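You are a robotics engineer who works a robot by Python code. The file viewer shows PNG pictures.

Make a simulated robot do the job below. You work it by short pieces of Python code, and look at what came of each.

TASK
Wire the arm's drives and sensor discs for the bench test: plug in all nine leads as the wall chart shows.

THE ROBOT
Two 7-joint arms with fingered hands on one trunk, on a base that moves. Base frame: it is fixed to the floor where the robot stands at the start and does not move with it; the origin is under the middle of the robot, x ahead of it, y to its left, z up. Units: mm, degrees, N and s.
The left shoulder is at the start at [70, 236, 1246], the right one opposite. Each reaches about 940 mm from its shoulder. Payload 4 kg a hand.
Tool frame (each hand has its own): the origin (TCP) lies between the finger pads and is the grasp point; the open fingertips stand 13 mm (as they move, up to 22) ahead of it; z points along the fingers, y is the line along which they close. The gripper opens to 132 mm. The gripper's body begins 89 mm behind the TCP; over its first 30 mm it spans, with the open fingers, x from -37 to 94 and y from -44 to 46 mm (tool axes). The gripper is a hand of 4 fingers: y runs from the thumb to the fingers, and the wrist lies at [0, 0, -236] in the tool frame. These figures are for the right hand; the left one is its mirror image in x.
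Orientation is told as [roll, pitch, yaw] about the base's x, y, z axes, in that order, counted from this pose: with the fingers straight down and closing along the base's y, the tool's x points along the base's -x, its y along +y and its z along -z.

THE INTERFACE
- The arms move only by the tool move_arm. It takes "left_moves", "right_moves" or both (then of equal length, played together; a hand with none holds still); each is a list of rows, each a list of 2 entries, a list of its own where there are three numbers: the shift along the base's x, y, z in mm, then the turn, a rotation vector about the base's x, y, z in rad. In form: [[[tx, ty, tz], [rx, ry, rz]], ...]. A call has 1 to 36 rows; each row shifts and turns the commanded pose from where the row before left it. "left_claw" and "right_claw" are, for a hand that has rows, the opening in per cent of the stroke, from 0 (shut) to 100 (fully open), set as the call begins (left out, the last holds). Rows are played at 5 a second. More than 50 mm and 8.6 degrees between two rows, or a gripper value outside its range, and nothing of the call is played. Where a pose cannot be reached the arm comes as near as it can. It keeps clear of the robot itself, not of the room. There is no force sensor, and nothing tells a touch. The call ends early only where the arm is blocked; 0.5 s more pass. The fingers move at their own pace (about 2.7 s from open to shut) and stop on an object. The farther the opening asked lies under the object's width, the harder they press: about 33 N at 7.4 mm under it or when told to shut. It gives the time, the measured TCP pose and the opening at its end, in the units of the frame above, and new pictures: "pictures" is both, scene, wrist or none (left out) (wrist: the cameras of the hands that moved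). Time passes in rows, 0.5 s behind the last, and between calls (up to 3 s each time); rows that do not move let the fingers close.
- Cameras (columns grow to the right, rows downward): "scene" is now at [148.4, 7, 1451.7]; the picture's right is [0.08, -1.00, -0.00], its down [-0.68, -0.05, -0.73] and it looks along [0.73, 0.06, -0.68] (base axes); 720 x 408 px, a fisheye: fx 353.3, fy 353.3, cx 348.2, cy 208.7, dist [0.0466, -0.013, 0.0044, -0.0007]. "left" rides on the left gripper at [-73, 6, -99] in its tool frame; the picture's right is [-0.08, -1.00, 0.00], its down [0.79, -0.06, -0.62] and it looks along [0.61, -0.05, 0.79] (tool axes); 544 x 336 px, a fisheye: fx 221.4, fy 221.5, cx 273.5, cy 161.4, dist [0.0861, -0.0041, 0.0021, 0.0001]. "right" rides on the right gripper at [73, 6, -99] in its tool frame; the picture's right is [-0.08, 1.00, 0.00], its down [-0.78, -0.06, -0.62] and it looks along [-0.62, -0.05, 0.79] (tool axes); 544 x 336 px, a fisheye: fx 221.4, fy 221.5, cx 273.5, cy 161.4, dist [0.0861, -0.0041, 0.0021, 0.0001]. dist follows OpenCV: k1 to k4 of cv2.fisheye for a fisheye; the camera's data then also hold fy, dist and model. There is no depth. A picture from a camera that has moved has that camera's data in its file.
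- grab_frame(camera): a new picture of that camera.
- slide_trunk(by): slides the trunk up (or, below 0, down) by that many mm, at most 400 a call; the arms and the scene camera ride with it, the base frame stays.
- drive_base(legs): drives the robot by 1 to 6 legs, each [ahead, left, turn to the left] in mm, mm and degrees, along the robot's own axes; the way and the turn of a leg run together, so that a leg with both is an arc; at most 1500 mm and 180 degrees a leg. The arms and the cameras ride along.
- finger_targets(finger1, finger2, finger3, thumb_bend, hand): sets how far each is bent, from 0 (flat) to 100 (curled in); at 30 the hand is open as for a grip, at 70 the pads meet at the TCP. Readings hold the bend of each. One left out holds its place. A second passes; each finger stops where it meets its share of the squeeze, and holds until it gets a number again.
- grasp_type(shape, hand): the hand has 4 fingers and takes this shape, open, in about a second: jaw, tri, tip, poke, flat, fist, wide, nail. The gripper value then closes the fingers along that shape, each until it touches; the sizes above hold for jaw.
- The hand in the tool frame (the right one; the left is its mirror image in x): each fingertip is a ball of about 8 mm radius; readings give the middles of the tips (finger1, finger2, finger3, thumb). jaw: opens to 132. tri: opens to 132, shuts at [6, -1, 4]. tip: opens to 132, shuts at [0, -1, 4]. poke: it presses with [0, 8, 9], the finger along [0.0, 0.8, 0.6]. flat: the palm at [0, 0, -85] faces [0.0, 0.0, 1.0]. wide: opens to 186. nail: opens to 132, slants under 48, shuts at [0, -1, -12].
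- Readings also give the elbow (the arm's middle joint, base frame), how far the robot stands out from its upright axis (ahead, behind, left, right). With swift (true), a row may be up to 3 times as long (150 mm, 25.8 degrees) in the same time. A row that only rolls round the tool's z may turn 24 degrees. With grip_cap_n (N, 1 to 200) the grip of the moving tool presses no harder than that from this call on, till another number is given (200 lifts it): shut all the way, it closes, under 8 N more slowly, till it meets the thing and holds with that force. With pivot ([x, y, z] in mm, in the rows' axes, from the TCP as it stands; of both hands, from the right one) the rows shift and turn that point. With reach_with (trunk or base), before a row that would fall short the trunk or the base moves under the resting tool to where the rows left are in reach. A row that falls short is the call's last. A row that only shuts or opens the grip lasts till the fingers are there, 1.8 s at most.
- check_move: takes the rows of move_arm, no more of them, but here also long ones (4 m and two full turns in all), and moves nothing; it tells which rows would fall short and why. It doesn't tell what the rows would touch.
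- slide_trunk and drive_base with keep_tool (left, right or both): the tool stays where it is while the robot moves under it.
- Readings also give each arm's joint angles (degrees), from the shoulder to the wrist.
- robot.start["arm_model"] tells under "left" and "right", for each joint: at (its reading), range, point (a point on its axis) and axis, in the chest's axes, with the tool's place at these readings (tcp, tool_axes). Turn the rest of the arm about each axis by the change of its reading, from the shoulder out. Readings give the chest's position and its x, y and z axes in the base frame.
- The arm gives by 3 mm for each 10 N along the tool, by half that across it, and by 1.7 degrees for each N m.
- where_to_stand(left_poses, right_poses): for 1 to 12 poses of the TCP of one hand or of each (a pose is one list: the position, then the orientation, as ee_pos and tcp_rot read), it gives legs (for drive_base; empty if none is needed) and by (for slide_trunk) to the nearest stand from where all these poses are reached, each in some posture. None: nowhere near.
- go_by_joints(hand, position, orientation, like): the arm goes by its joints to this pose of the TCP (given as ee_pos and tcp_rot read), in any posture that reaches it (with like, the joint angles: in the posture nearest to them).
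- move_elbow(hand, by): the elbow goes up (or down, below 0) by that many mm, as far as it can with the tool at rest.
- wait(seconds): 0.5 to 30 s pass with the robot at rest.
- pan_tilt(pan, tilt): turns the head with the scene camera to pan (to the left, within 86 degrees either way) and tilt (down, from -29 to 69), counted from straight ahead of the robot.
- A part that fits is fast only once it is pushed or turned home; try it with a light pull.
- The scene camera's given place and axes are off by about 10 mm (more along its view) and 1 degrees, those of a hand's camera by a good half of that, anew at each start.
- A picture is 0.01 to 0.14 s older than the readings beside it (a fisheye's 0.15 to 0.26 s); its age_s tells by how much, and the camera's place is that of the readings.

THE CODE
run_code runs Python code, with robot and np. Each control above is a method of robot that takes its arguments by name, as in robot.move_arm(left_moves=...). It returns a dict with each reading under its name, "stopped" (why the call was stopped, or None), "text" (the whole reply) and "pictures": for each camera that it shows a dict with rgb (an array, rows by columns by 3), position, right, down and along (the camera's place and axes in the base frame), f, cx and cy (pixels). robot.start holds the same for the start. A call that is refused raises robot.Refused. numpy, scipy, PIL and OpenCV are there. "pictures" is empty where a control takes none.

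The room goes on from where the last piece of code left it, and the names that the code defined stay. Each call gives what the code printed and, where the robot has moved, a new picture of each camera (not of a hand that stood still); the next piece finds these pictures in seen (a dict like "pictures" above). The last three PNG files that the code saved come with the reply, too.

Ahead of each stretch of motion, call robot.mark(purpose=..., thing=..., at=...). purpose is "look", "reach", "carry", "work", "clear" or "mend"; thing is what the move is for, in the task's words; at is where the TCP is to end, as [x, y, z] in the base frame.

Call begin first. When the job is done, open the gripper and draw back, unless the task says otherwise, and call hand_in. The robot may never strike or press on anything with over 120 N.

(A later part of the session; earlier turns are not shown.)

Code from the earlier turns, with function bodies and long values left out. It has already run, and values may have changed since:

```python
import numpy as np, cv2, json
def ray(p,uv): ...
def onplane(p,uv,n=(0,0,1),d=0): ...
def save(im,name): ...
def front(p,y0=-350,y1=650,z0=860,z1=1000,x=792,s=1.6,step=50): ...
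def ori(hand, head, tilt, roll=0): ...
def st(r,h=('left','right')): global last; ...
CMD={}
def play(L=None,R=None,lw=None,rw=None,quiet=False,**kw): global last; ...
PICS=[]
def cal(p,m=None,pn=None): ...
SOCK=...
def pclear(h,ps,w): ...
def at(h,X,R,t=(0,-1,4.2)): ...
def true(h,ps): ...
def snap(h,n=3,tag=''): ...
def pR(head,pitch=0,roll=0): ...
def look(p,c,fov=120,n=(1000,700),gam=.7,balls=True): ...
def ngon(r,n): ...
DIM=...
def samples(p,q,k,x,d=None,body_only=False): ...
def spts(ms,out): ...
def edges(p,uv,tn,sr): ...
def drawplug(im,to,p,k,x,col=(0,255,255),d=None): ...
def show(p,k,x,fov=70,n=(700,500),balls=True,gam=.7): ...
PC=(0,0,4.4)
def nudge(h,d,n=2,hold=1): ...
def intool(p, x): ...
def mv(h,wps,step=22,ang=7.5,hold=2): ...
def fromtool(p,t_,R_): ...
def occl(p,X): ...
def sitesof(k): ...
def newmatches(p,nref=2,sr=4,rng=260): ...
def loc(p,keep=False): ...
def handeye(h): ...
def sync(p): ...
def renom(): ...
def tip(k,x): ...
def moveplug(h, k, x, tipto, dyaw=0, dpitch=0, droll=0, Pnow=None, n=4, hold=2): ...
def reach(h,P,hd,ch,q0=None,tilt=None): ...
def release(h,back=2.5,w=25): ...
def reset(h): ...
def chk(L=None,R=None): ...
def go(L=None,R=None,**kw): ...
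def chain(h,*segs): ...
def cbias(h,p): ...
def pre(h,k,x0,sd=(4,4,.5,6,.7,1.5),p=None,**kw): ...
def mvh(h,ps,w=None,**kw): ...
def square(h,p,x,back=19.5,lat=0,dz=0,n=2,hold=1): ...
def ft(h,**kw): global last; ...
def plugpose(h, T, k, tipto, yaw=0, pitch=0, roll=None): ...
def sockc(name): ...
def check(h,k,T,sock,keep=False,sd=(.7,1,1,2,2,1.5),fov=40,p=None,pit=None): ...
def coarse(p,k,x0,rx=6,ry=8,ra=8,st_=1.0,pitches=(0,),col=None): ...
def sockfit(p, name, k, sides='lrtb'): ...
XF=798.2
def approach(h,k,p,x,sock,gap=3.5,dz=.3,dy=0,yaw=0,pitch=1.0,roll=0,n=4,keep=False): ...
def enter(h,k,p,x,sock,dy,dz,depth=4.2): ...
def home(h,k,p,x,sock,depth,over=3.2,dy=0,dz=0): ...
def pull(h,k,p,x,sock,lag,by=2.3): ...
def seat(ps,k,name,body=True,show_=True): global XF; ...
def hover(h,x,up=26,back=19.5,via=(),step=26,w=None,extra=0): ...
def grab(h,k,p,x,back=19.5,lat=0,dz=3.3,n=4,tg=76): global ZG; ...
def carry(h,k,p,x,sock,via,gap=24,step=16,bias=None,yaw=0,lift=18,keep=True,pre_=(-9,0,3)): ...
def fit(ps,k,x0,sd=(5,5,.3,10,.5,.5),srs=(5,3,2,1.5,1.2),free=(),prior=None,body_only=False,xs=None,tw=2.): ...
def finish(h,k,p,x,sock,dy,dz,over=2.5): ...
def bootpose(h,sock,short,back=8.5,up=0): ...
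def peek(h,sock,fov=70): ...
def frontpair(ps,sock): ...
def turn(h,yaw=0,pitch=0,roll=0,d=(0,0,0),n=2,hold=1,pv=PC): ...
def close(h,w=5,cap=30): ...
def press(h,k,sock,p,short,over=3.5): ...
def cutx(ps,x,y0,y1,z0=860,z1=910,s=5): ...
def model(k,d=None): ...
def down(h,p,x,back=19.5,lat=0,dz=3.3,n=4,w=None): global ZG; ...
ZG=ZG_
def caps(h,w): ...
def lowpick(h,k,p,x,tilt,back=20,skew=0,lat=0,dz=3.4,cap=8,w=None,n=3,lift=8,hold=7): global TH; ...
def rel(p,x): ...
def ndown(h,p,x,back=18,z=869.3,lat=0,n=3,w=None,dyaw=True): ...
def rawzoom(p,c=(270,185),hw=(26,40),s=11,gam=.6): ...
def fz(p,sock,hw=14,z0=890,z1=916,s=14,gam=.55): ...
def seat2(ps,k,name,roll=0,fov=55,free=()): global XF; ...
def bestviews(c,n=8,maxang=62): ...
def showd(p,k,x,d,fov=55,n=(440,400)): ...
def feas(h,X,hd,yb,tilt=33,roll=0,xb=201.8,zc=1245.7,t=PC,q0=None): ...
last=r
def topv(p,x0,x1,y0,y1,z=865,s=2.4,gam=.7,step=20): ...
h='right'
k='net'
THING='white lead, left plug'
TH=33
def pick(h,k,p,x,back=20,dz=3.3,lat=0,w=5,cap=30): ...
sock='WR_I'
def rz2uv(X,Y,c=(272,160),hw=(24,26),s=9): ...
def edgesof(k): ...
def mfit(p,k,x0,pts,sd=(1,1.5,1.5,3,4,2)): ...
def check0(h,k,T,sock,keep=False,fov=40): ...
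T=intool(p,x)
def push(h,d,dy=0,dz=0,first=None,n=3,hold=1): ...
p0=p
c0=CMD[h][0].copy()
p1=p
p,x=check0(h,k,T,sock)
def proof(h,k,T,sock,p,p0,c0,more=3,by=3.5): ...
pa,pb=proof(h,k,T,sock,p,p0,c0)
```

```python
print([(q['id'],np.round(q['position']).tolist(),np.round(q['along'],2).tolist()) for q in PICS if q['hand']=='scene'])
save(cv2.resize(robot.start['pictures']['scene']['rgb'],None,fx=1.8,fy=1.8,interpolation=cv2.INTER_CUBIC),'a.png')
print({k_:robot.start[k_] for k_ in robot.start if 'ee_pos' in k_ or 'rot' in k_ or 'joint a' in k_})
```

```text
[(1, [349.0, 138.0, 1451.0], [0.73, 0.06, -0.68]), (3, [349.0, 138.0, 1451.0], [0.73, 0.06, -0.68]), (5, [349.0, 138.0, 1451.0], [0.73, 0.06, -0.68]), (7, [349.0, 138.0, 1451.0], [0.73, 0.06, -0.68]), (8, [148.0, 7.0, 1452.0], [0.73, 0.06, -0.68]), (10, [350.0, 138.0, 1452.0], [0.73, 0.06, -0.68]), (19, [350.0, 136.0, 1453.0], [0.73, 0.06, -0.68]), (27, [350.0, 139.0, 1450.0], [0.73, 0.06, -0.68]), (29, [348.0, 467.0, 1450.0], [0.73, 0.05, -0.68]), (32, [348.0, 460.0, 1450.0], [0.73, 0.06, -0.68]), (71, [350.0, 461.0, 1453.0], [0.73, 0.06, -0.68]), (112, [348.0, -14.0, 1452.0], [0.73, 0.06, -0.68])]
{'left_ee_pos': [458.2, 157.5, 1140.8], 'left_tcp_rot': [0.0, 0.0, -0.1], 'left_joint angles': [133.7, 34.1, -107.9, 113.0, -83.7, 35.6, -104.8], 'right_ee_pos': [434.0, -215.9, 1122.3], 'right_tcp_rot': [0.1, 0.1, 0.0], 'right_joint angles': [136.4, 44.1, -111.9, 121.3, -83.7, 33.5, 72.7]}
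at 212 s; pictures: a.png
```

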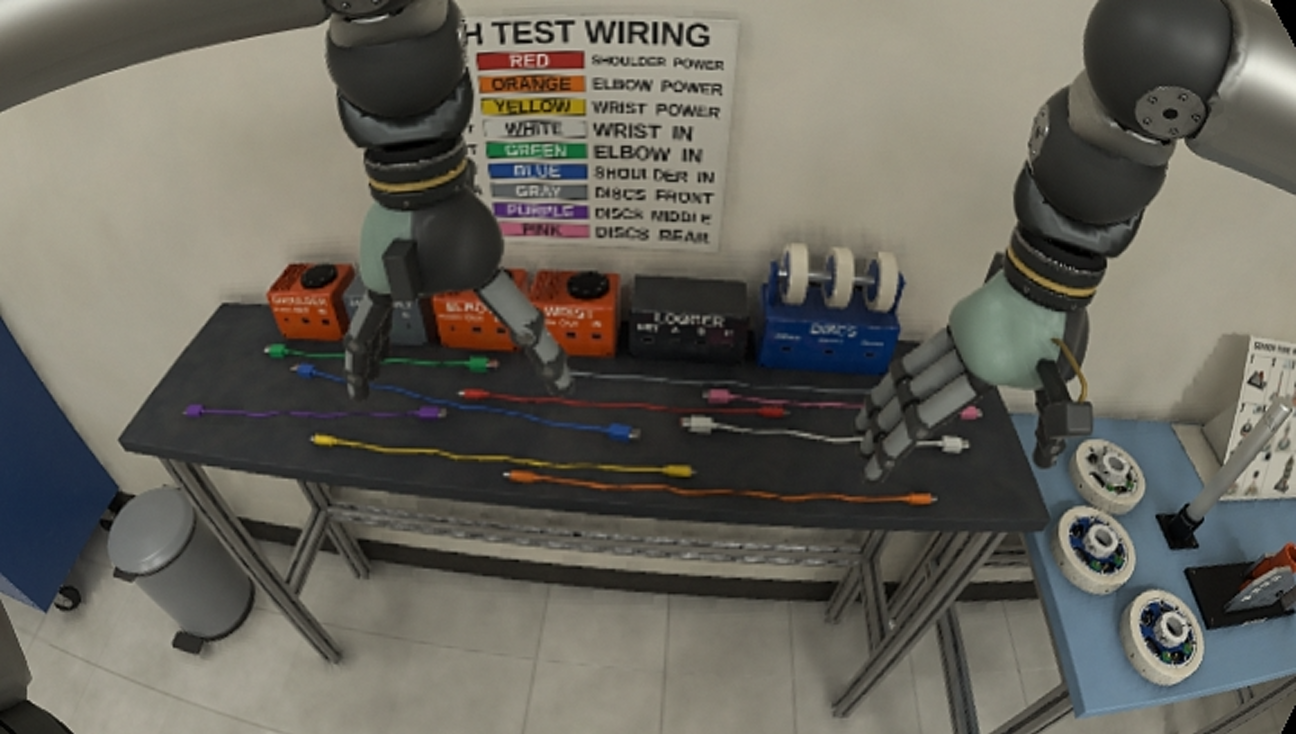

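```python
sc=snap('scene'); save(topv(sc,540,810,-470,260,z=869,s=1.9),'a.png')
def sview(c,fov=90): return look(sc,c,fov,(500,400),balls=False)[0]
print(onplane(cal(sc),np.array([[436.,330.]]),d=870))
def tri2(o): 
    A=np.zeros((3,3)); b=np.zeros(3)
    for q,uv in o:
        d=np.ravel(ray(q,np.array([uv],float))); d/=np.linalg.norm(d); Pm=np.eye(3)-np.outer(d,d); A+=Pm; b+=Pm@q['position']
    return np.linalg.solve(A,b)
for z in (700,750,800): print(z,onplane(cal(PICS[8]),np.array([[1081/1.8,716/1.8],[1180/1.8,530/1.8]]),d=z))
```

```text
[ 645.6 -151.9  870. ]
700 [[ 344.9 -574.8  700. ]
 [ 641.2 -908.6  700. ]]
750 [[ 330.8 -536.2  750. ]
 [ 607.4 -847.9  750. ]]
800 [[ 316.8 -497.6  800. ]
 [ 573.7 -787.1  800. ]]
at 212 s; pictures: a.png
```

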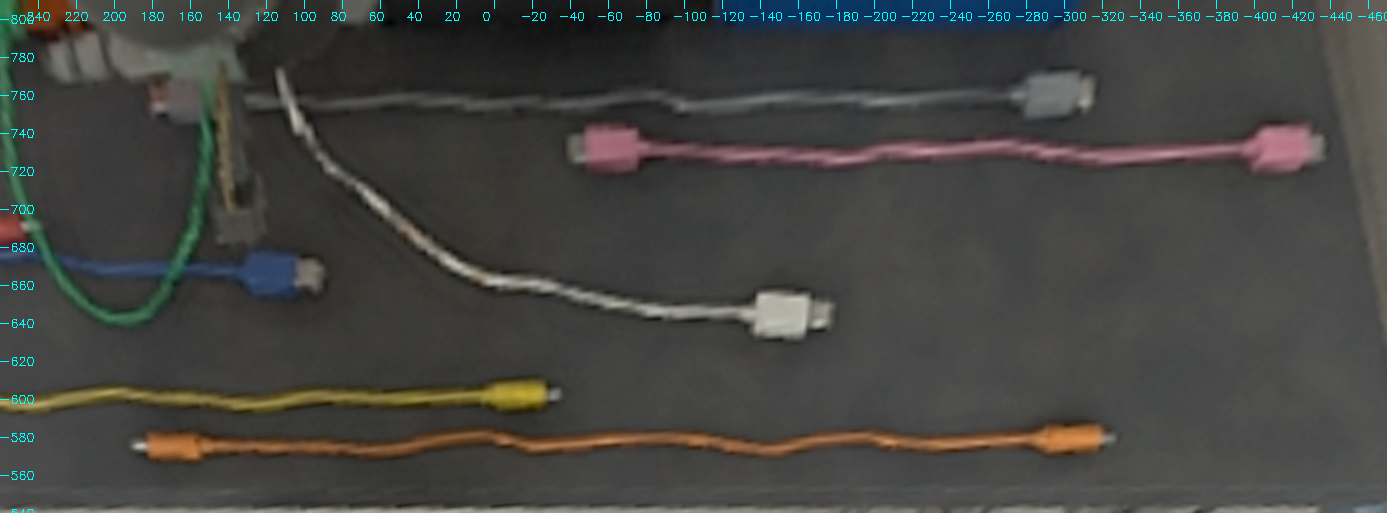

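```python
def letgo(h,back=3,w=20,thing=''):
    P,R=CMD[h]; robot.mark(purpose='clear',thing=thing or THING,at=list(P+[-25,0,30]))
    r=mvh(h,[(P+[back,0,0],R)]*2,w=w,quiet=True)
    if abs(r[h+'_grip_width']-w)>3: r=mvh(h,[CMD[h]],quiet=True)
    print('opened to',r[h+'_grip_width'],r[h+'_bend']); return r
def hoverps(h,x,up=26,back=19.5,via=(),step=26):
    G=x[:3]+pR(x[3])@[-back,0,0]; G[2]=ZG; Rg=ori(h,x[3],TH)
    return chain(h,(list(via)+[at(h,G+pR(x[3])@[-8,0,up+22],Rg,PC)],step),([at(h,G+pR(x[3])@[-2,0,up],Rg,PC)],12)),G
xw=np.array([645.5,-164,866.4,-91,0,0.])
letgo('right',3,20)
P_,R_=CMD['right']
psR=chain('right',([(P_+[-14,0,22],R_)],13),([at('right',(715,70,975),ori('right',8,28),PC),at('right',(610,-300,1050),ori('right',25,18),PC),at('right',(570,-470,1070),ori('right',35,15),PC)],42))
psL,G=hoverps('left',xw,via=[at('left',(660,150,1010),ori('left',-60,25),PC),at('left',(648,-70,955),ori('left',-88,33),PC)],step=36)
psL=[CMD['left']]*5+psL; psL+=[psL[-1]]*2
print(len(psR),len(psL)); pclear('right',true('right',psR),20); pclear('left',psL,26)
def gap2(psL,psR,wl=26,wr=20):
    n=max(len(psL),len(psR)); o=[]
    for i in range(n):
        a=psL[min(i,len(psL)-1)]; b=psR[min(i,len(psR)-1)]
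        A=np.concatenate(list(caps('left',wl).values())); Bq=np.concatenate(list(caps('right',wr).values()))
        A=np.r_[A,[[0,0,-150,55],[0,0,-236,60]]]; Bq=np.r_[Bq,[[0,0,-150,55],[0,0,-236,60]]]
        XA=a[0]+A[:,:3]@a[1].T; XB=b[0]+Bq[:,:3]@b[1].T
        o.append((np.linalg.norm(XA[:,None]-XB[None],axis=2)-A[:,3][:,None]-Bq[:,3][None]).min())
    return np.round(o)
print(gap2(psL,psR)); print(chk(L=psL,R=psR))
```

```text
opened to 19.8 [0.0, 66.0, 1.0, 64.0]
19 24
clear (box,table) {'thumb': (13.1, 42.8), 'finger': (15.3, 44.2), 'rear': (46.3, 46.3), 'front': (9.4, 71.3), 'cam': (133.2, 84.0), 'palm': (67.1, 130.7)}
clear (box,table) {'thumb': (90.5, 26.4), 'finger': (154.9, 27.5), 'rear': (177.1, 29.0), 'front': (175.9, 54.1), 'cam': (125.1, 67.3), 'palm': (107.6, 114.2)}
[ 96.  96.  95. 116. 109. 109. 112. 116. 123. 132. 144. 155. 168. 182. 199. 216. 235. 254. 275. 260. 263. 267. 267. 267.]
right hand would fall short: row 17, 18, 19 (row 17: joint 1, 3, 5 at its end (1 is at the shoulder); short by 28.0 mm and 2.0 degrees; another posture of the arm reaches the last pose; with reach_with the robot looks for a place from which the rows are in reach)
left fingertips at the last pose, as now bent (base frame): [[545.0, -113.0, 897.0], [625.0, -143.0, 896.0], [543.0, -152.0, 922.0], [668.0, -143.0, 897.0]]
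right fingertips at the last pose, as now bent (base frame): [[490.0, -402.0, 1080.0], [562.0, -459.0, 1070.0], [526.0, -376.0, 1093.0], [580.0, -485.0, 1072.0]]
False
at 213 s; pictures: scene, right
```

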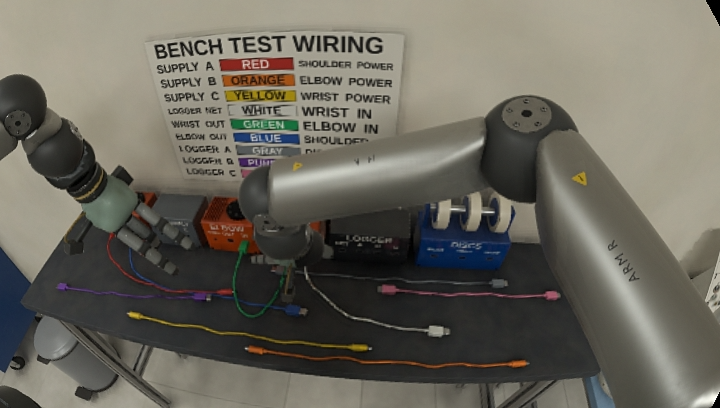

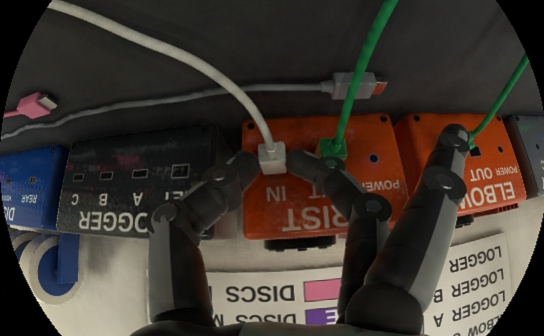

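```python
for X,hd,tl_ in (((640,-470,1030),35,18),((660,-470,1030),45,20),((670,-450,1020),45,20)):
    psR=chain('right',([(P_+[-14,0,22],R_)],13),([at('right',(715,70,975),ori('right',8,28),PC),at('right',(665,-280,1020),ori('right',25,22),PC),at('right',X,ori('right',hd,tl_),PC)],42))
    ok=chk(L=psL,R=psR); print(X,ok,gap2(psL,psR).min(),feas('right',X,hd,-25,tilt=tl_))
    if ok: break
assert ok
h='left'; THING='white lead, right plug'; robot.mark(purpose='reach',thing=THING,at=list(G))
play(L=psL,R=psR,lw=26)
p,x=pre(h,k,xw,sd=(4,4,.3,6,.5,1)); cbias(h,p)
```

```text
right hand would fall short: row 18 (row 18: joint 3, 5 at its end (1 is at the shoulder); short by 32.0 mm and 2.0 degrees; another posture of the arm reaches the last pose; with reach_with the robot looks for a place from which the rows are in reach)
left fingertips at the last pose, as now bent (base frame): [[545.0, -113.0, 897.0], [625.0, -143.0, 896.0], [543.0, -152.0, 922.0], [668.0, -143.0, 897.0]]
right fingertips at the last pose, as now bent (base frame): [[559.0, -403.0, 1038.0], [631.0, -459.0, 1030.0], [595.0, -377.0, 1053.0], [649.0, -485.0, 1032.0]]
(640, -470, 1030) False 95.0 ([157, 85, -145, 114, -82, 12, -7], 18.7)
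(660, -470, 1030) True 95.0 ([158, 86, -145, 110, -82, 15, -21], 0.7)
t 219.3 stopped None base [202.2, -25.3, -0.2] chest [204.9, -26.0, 1247.8]
left [647.7, -141.0, 899.7] [-0.2, 33.0, 88.9] w 28.0 q [95.9, 18.1, -113.1, 107.8, -35.0, 0.3, -2.9]
right [660.3, -470.8, 1034.9] [0.2, -20.3, 44.6] w 20.3 q [129.0, 88.0, -114.0, 110.5, -84.4, 13.9, -19.9]
 err left [ 1.8 -0.9 -0.3] [-0.  -0.2  0. ] None
 err right [1.6 1.9 1.5] [ 0.3 -0.1 -0.3] None
loc 124 n 20 [-0.4, 0.45, 1.74, -0.01, -0.09, -0.02] med 0.25
fit net [644.4, -162.1, 866.7, -93.6, -0.4, 0.0] sd [0.1, 0.4, 0.2, 0.2, 0.3, 0.6] inl 0.94
pinch in plug frame [-18.9   0.4  28.6] plug ypr with hand upright [ -3.  -33.3  -1.8]
hand [ 646.  -141.   899.1] pinch [ 645.9 -143.4  895.4]
bias [ 0.  -0.9 -0.9]
at 219 s; pictures: scene, right, left, a.png
```

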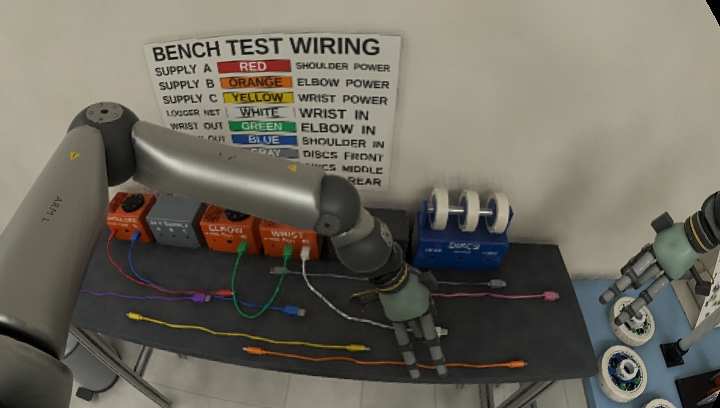

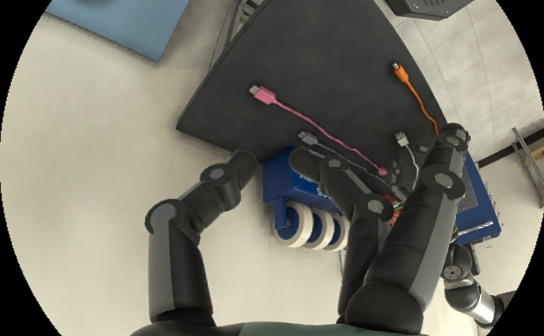

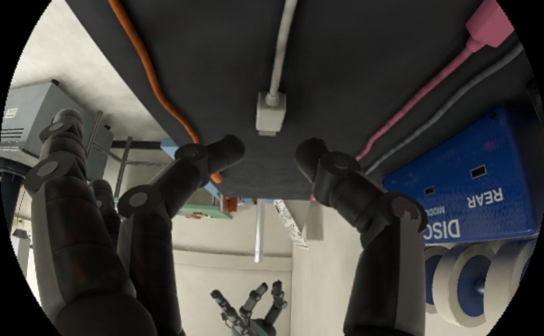

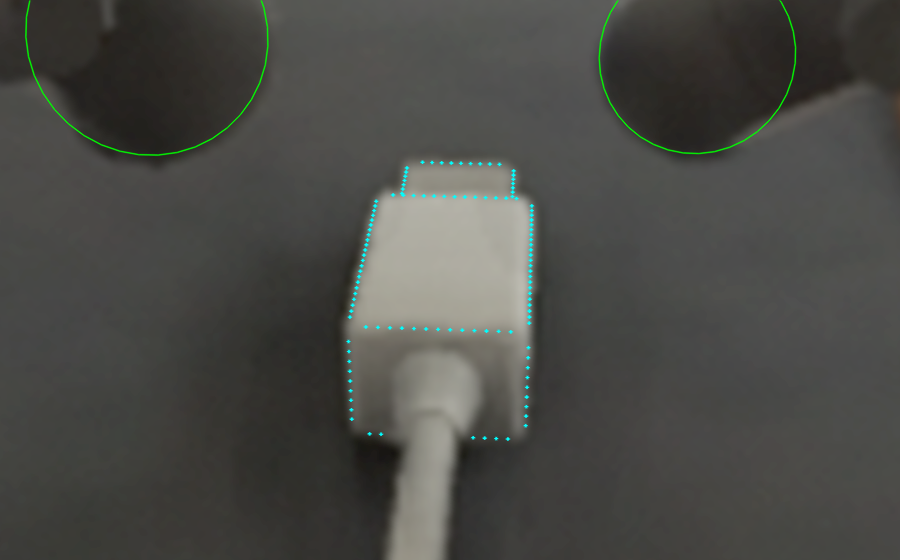

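```python
xh=x.copy(); p,x=pick(h,k,p,x,back=20.2)
save(np.hstack([rawzoom(q,c=(272,160),hw=(30,30),s=9,gam=.8) for q in (PICS[21],p)]),'b.png')
```

```text
square [ -0.2   1.5 -25.5] [-0.   0.2 -2.5]
w 11.9 [4.0, 68.0, 3.0, 66.0]
[[-23.8, 104.1, -13.2], [0.2, 11.8, 5.1], [23.3, 103.0, -11.8], [0.7, -15.4, 1.9]] [0.0, 68.0, 0.0, 66.0]
loc 125 n 22 [-0.48, -1.04, -0.22, -0.01, -0.07, -0.04] med 0.22
fit net [645.6, -163.4, 866.8, -92.9, -0.5, 0.4] sd [0.1, 1.1, 0.4, 0.4, 0.3, 1.0] inl 0.79
pinch in plug frame [-21.6  -0.5   3.6] plug ypr with hand upright [  0.9 -33.7   1. ]
hand [ 646.3 -139.4  874.3] pinch [ 646.2 -141.8  870.6]
at 223 s; pictures: scene, left, a.png, b.png
```

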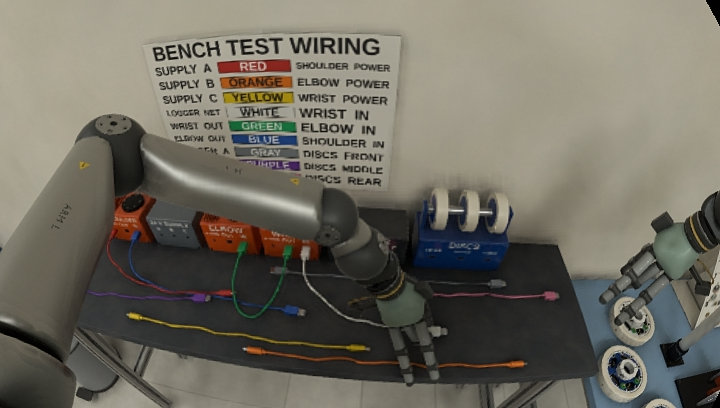

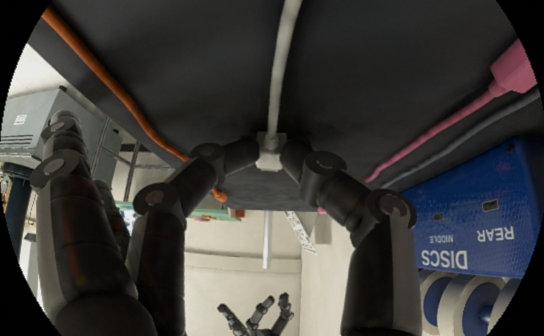

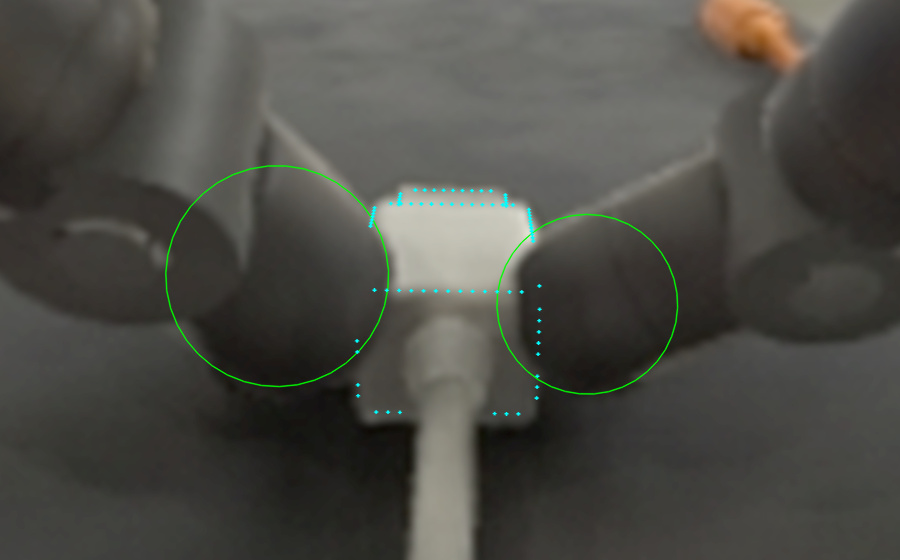

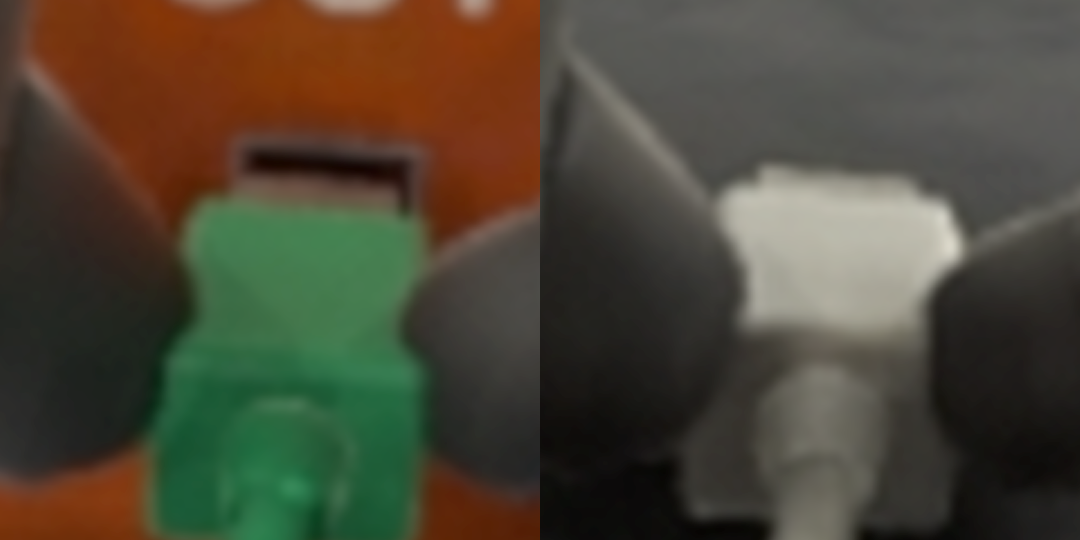

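```python
sock='LO_N'; x[4]+=1.2; x[2]-=.2
p,x=carry(h,k,p,x,sock,via=[((662,-132,925),-70),((692,-85,950),-36),((710,-15,950),-8),((718,28,925),0)],step=20)
T=intool(PICS[125],np.array([645.6,-163.4,866.6,-92.9,.7,.4]))
save(rawzoom(p,c=(272,160),hw=(30,30),s=12,gam=.7),'b.png')
```

```text
clear (box,table) {'thumb': (47.7, 6.2), 'finger': (49.4, 7.5), 'rear': (78.9, 9.3), 'front': (40.1, 34.4), 'cam': (119.9, 47.0), 'palm': (91.6, 94.0)}
23 rows
t 227.6 stopped None base [202.2, -25.3, -0.2] chest [203.8, -25.5, 1246.1]
left [737.9, 37.5, 907.0] [0.2, 32.8, 179.5] w 106.6 q [104.8, 16.6, -119.3, 117.9, -65.9, -31.3, 98.6]
 err left [-0.5 -0.6 -1.7] [ 0.1 -0.3  0.1] None
loc 126 n 27 [0.41, -0.01, -0.0, -0.08, 0.08, 0.15] med 0.16
fit net [761.5, 38.9, 899.2, 0.6, 0.9, 0.5] sd [0.6, 0.1, 0.2, 0.4, 0.3, 1.1] inl 0.84
pinch in plug frame [-21.3  -0.5   4.4] plug ypr with hand upright [  1.5 -31.9   1.2]
hand [737.7  38.2 906.9] tip off socket [-24.9   1.4  -0.5] yaw,pitch,roll [0.6 0.9 0.5]  | unrefitted [-24.7   1.1  -0.7]
at 228 s; pictures: scene, left, a.png, b.png
```

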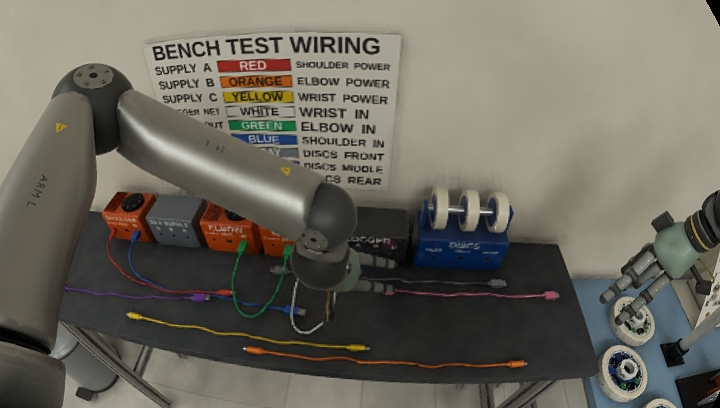

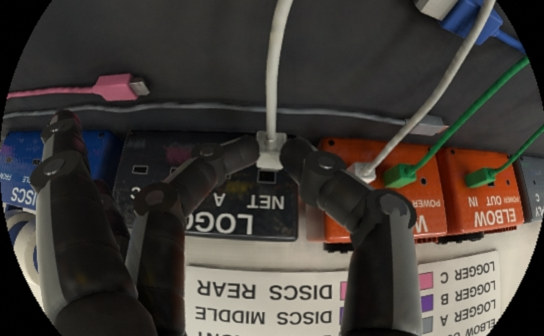

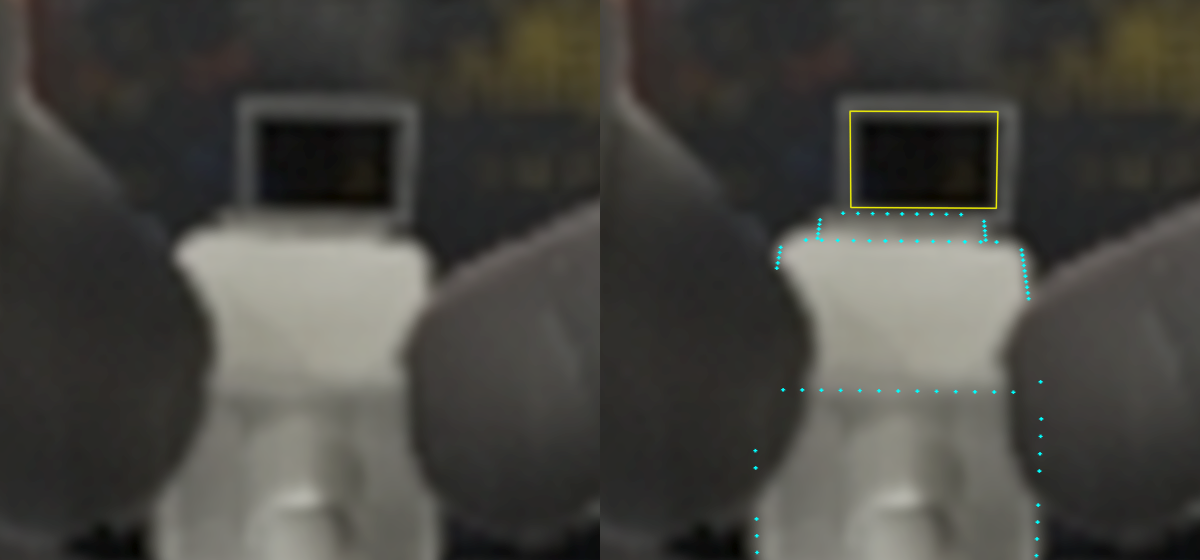

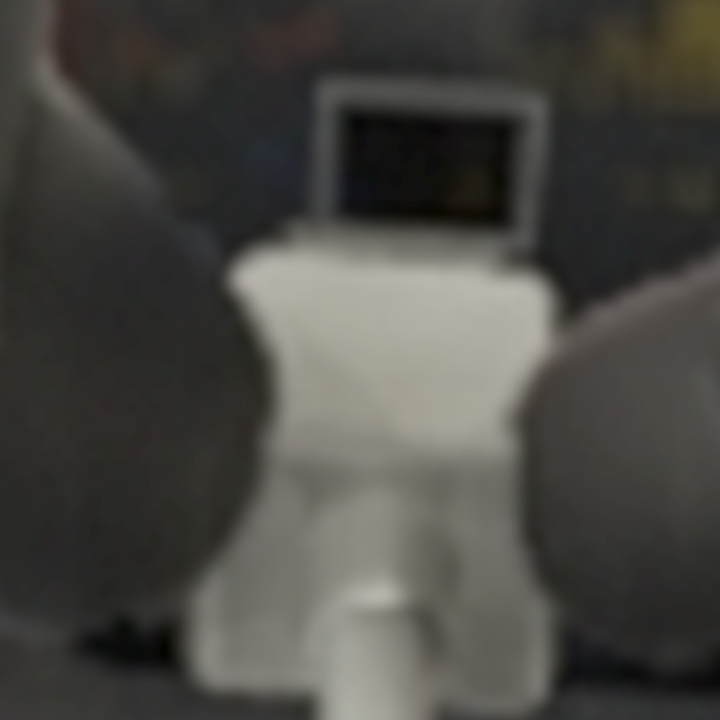

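```python
SOCK['LO_N']=37.4
def near(h,k,p,x,sock,gap=4.5,dz=.2,dy=0,yaw=0,pitch=1.0,roll=0,n=4):
    global T
    T=intool(p,x)
    ps=moveplug(h,k,x,sockc(sock)+[-gap,dy,dz],dyaw=yaw-x[3],dpitch=pitch-x[4],droll=roll-x[5],Pnow=p['P'],n=n,hold=1)
    robot.mark(purpose='work',thing=THING+' into '+sock,at=list(ps[-1][0]+[gap+DIM[k]['tl'],0,0])); mvh(h,ps,quiet=True)
    return check0(h,k,T,sock)
p,x=near(h,k,p,x,sock)
```

```text
loc 127 n 38 [-0.3, 0.37, -0.15, -0.05, 0.03, 0.0] med 0.14
hand [758.5  36.7 908.4] tip off socket [-4.2 -0.2  0.9] ypr [ 0.1  0.9 -0.1] tips [[0.2, 11.8, 5.1], [0.7, -15.4, 1.9]]
at 229 s; pictures: scene, left, a.png
```

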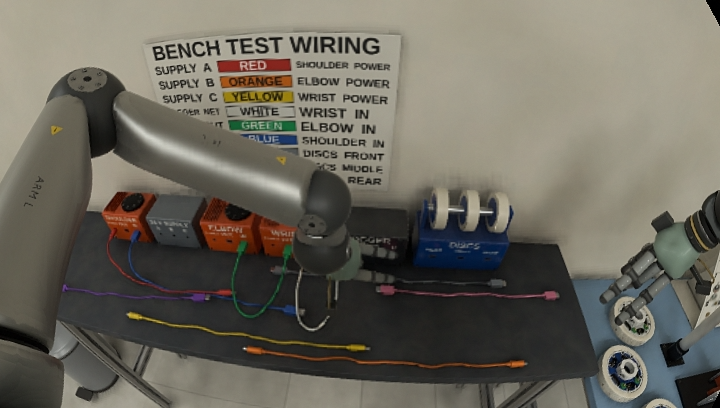

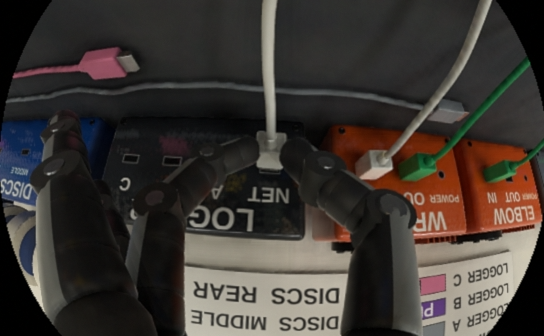

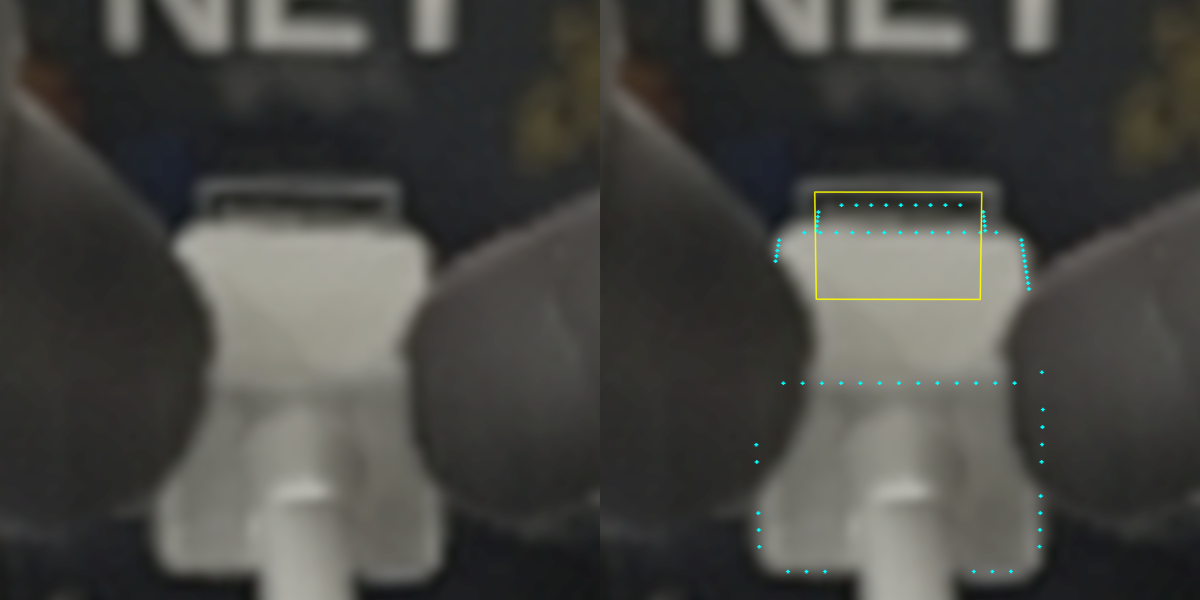

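```python
def insert(h,k,p,x,sock,dy,dz,over=5.5,part=5,by=3.5,okl=2.2):
    global p0,c0,p1,pa,pb
    p0=p; c0=CMD[h][0].copy(); gap=-(tip(k,x)-sockc(sock))[0]; tl=DIM[k]['tl']
    push(h,gap+part,dy,dz,first=max(gap-3,.5)); p1,x1=check0(h,k,T,sock); adv=p1['P'][0]-p0['P'][0]; lag=gap+part-adv
    print('entered: advanced %.1f of %.1f'%(adv,gap+part))
    if lag>okl: print('STOP: lag'); return p1,x1,False
    return homeit(h,k,p1,x1,sock,over,by)
def homeit(h,k,p1,x1,sock,over=5.5,by=3.5,dy=None):
    global pa,pb
    tl=DIM[k]['tl']; e=tip(k,x1)-sockc(sock); lag=(CMD[h][0]-c0)[0]-(p1['P']-p0['P'])[0]
    push(h,tl-e[0]-lag+over+.5,0 if dy is None else dy,0,n=4); pa,xa=check0(h,k,T,sock); dep=(tip(k,xa)-sockc(sock))[0]; lag=(CMD[h][0]-c0)[0]-(pa['P']-p0['P'])[0]
    print('pressed: depth %.1f lag %.1f'%(dep,lag))
    if dep<tl-1.0 or lag<3.5:
        save(np.hstack([fz(q,sock,hw=16,z0=888,z1=914) for q in (p1,pa)]),'b.png'); print('STOP: not sure'); return pa,xa,False
    mvh(h,nudge(h,(-lag-by,0,0),3,1),quiet=True); pb,xb=check0(h,k,T,sock); mv_=pb['P'][0]-pa['P'][0]; print('pull: hand moved %.1f of %.1f'%(mv_,-lag-by))
    save(np.hstack([fz(q,sock,hw=16,z0=888,z1=914) for q in (p1,pa,pb)]),'b.png'); return pb,xb,mv_>-1.5
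p,x,ok=insert(h,k,p,x,sock,.2,-.7); print(ok)
```

```text
loc 128 n 46 [0.62, -0.76, -0.17, -0.23, -0.02, -0.07] med 0.18
hand [765.6  37.1 907.8] tip off socket [2.9 0.1 0.2] ypr [-0.   0.7 -0.1] tips [[0.2, 11.8, 5.1], [-0.3, -13.9, 2.5]]
entered: advanced 7.1 of 9.2
loc 129 n 45 [1.24, -0.89, -0.76, -0.04, -0.09, -0.03] med 0.18
hand [773.9  36.7 907.7] tip off socket [11.2 -0.3 -0.2] ypr [-0.1  0.2 -0.1] tips [[0.2, 11.8, 5.1], [-0.3, -13.9, 2.5]]
pressed: depth 11.2 lag 6.9
loc 130 n 49 [-0.46, -0.38, 0.56, 0.05, -0.08, 0.08] med 0.17
hand [774.6  37.  907.8] tip off socket [12.   0.   0.2] ypr [ 0.   0.8 -0.1] tips [[0.2, 11.8, 5.1], [-0.3, -13.9, 2.5]]
pull: hand moved 0.7 of -10.4
True
at 233 s; pictures: scene, left, a.png, b.png
```

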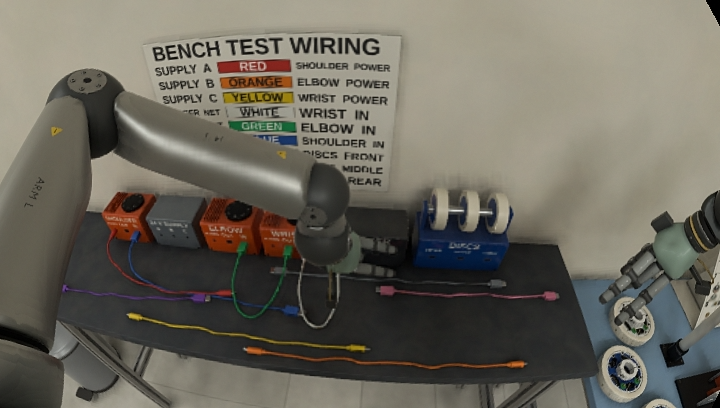

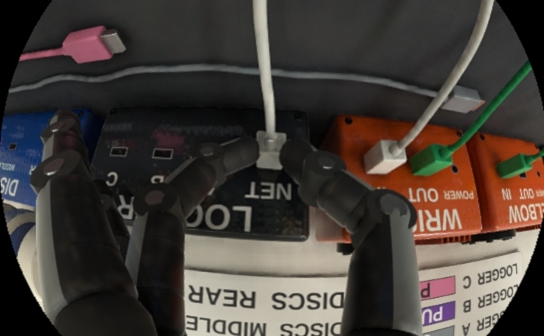

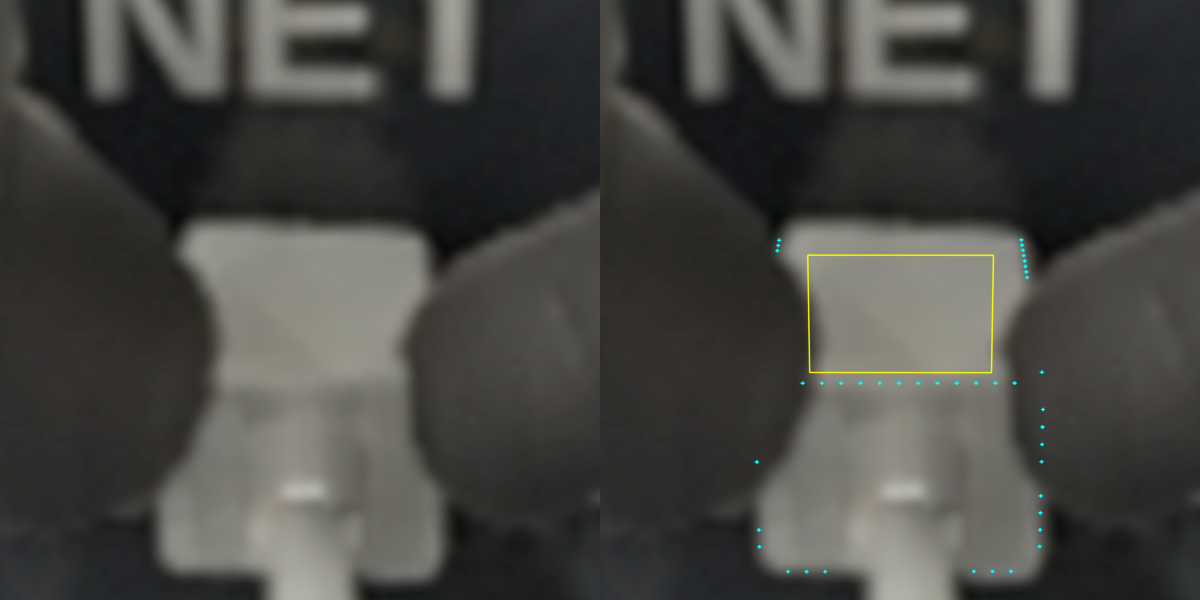

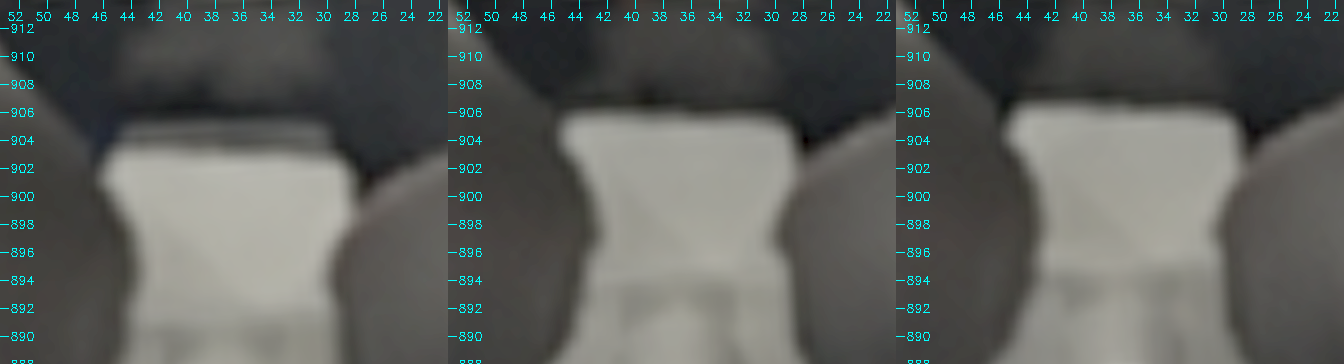

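```python
qs=[PICS[127],PICS[130]]
a=[seat2(qs,'net',n_,fov=52)[450:] for n_ in ('WR_I','WR_O','EL_I')]
save(np.vstack([np.hstack([v[:,:450] for v in a]),np.hstack([v[:,450:] for v in a])]),'a.png')
```

```text
fit net [798.0, 107.5, 900.2, 0.5, 1.4, -0.6] sd [0.4, 0.2, 0.1, 0.4, 0.4, 0.7] inl 0.78
WR_I front of body off socket [-0.4 -0.   0.3]
fit net [797.4, 143.4, 900.3, -0.7, 1.5, 1.4] sd [0.4, 0.3, 0.1, 0.6, 0.4, 0.5] inl 0.83
WR_O front of body off socket [-1.   0.1  0.4]
fit net [797.0, 242.4, 899.9, -1.5, 1.8, 1.5] sd [0.3, 0.3, 0.1, 1.1, 0.5, 0.6] inl 0.74
EL_I front of body off socket [-1.1 -0.1 -0. ]
at 233 s; pictures: a.png
```

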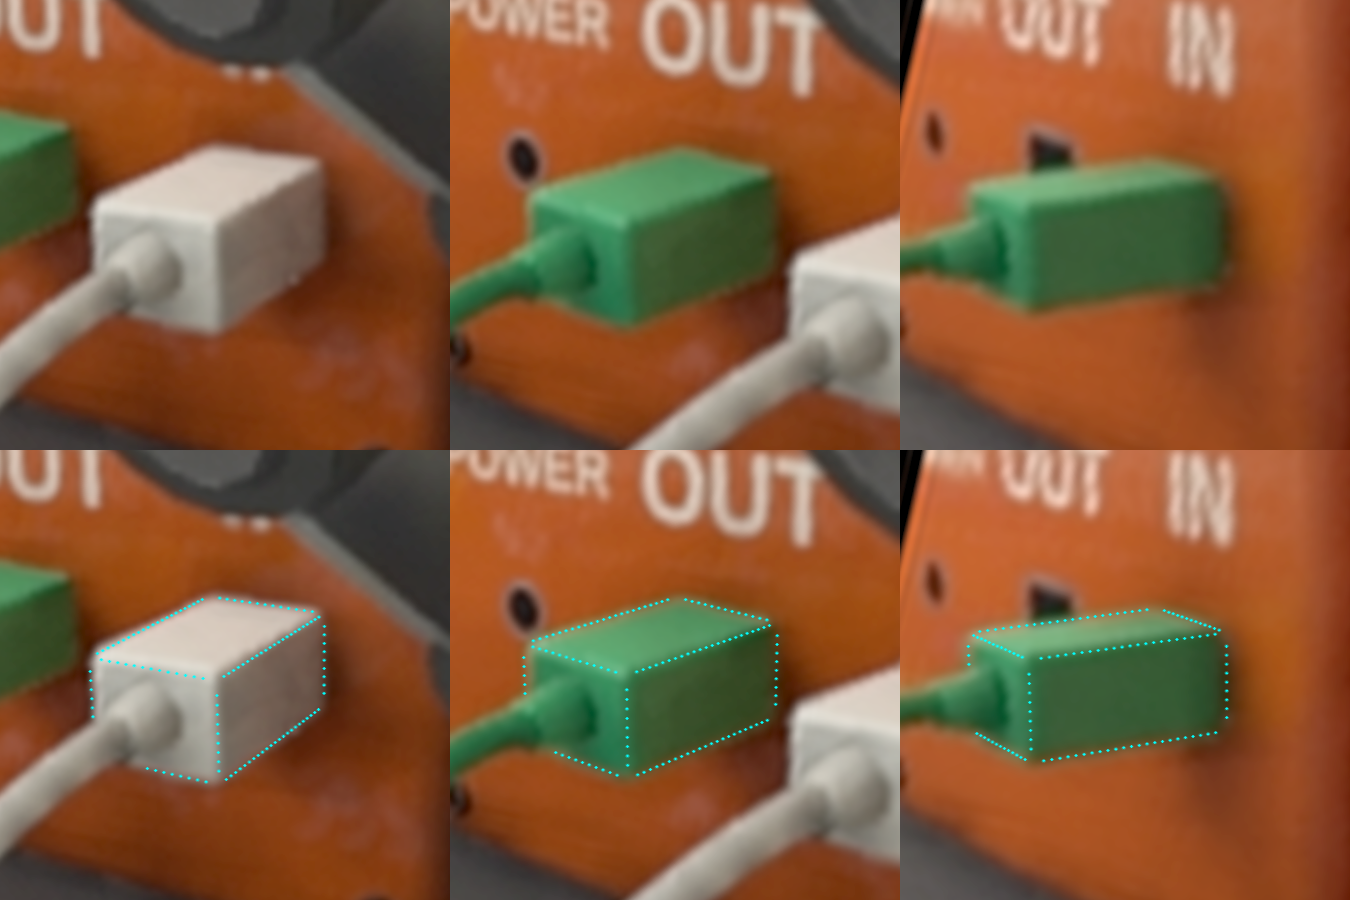

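```python
letgo('left',3,22)
P_,R_=CMD['left']
ps=chain(h,([(P_+[-14,0,22],R_)],13),([at(h,(722,5,960),ori(h,-15,33),PC),at(h,(700,-110,965),ori(h,-50,33),PC)],32)); pclear(h,true(h,ps),22); mvh(h,ps,quiet=True)
THING='pink lead, right plug'; robot.mark(purpose='reach',thing=THING,at=[700,-215,968])
r=robot.drive_base(legs=[[0,-105,0]]); last=r; r=robot.wait(seconds=0.5); st(r); reset('left'); reset('right')
pl=snap('left'); loc(pl,keep=True); sync(pl); pr=snap('right'); loc(pr); sync(pr)
k='usb'
xp=fit([pr],k,coarse(pr,k,[731,-428,865,-90,0,0],rx=6,ry=6),sd=(5,5,.3,8,.5,.5),srs=(2,1.5,1.2))
xg=fit([pl],k,coarse(pl,k,[760,-306,865,-90,0,0],rx=6,ry=6),sd=(5,5,.3,8,.5,.5),srs=(2,1.5,1.2))
save(np.hstack([show(pr,k,xp,70,(600,450),False),show(pl,k,xg,70,(600,450),False)]),'a.png')
save(front(cal(pl),-320,-110,860,960,XF,6,10),'b.png')
```

```text
opened to 21.7 [0.0, 63.0, 0.0, 63.0]
clear (box,table) {'thumb': (16.7, 41.3), 'finger': (19.0, 43.0), 'rear': (49.3, 45.8), 'front': (10.5, 70.5), 'cam': (136.7, 83.2), 'palm': (68.8, 129.4)}
t 238.8 stopped None base [196.7, -129.6, 0.1] chest [203.3, -131.8, 1248.8]
left [699.2, -214.3, 968.8] [-0.3, 33.1, 129.8] w 21.9 q [107.5, 17.2, -111.7, 117.1, -45.6, -17.4, 46.2]
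right [659.7, -575.5, 1033.9] [0.2, -20.3, 44.6] w 20.3 q [128.9, 88.1, -114.1, 110.4, -84.2, 13.9, -20.0]
loc 131 n 24 [0.15, -1.29, -0.56, 0.01, 0.03, -0.16] med 0.28
no matches
fit usb [737.7, -427.6, 865.0, -89.7, 0.1, 0.0] sd [0.3, 0.4, 0.3, 1.2, 0.5, 0.5] inl 0.74
fit usb [762.6, -304.8, 864.9, -89.2, -0.2, 0.1] sd [0.3, 0.4, 0.3, 0.9, 0.4, 0.5] inl 0.85
at 239 s; pictures: scene, right, left, a.png, b.png
```

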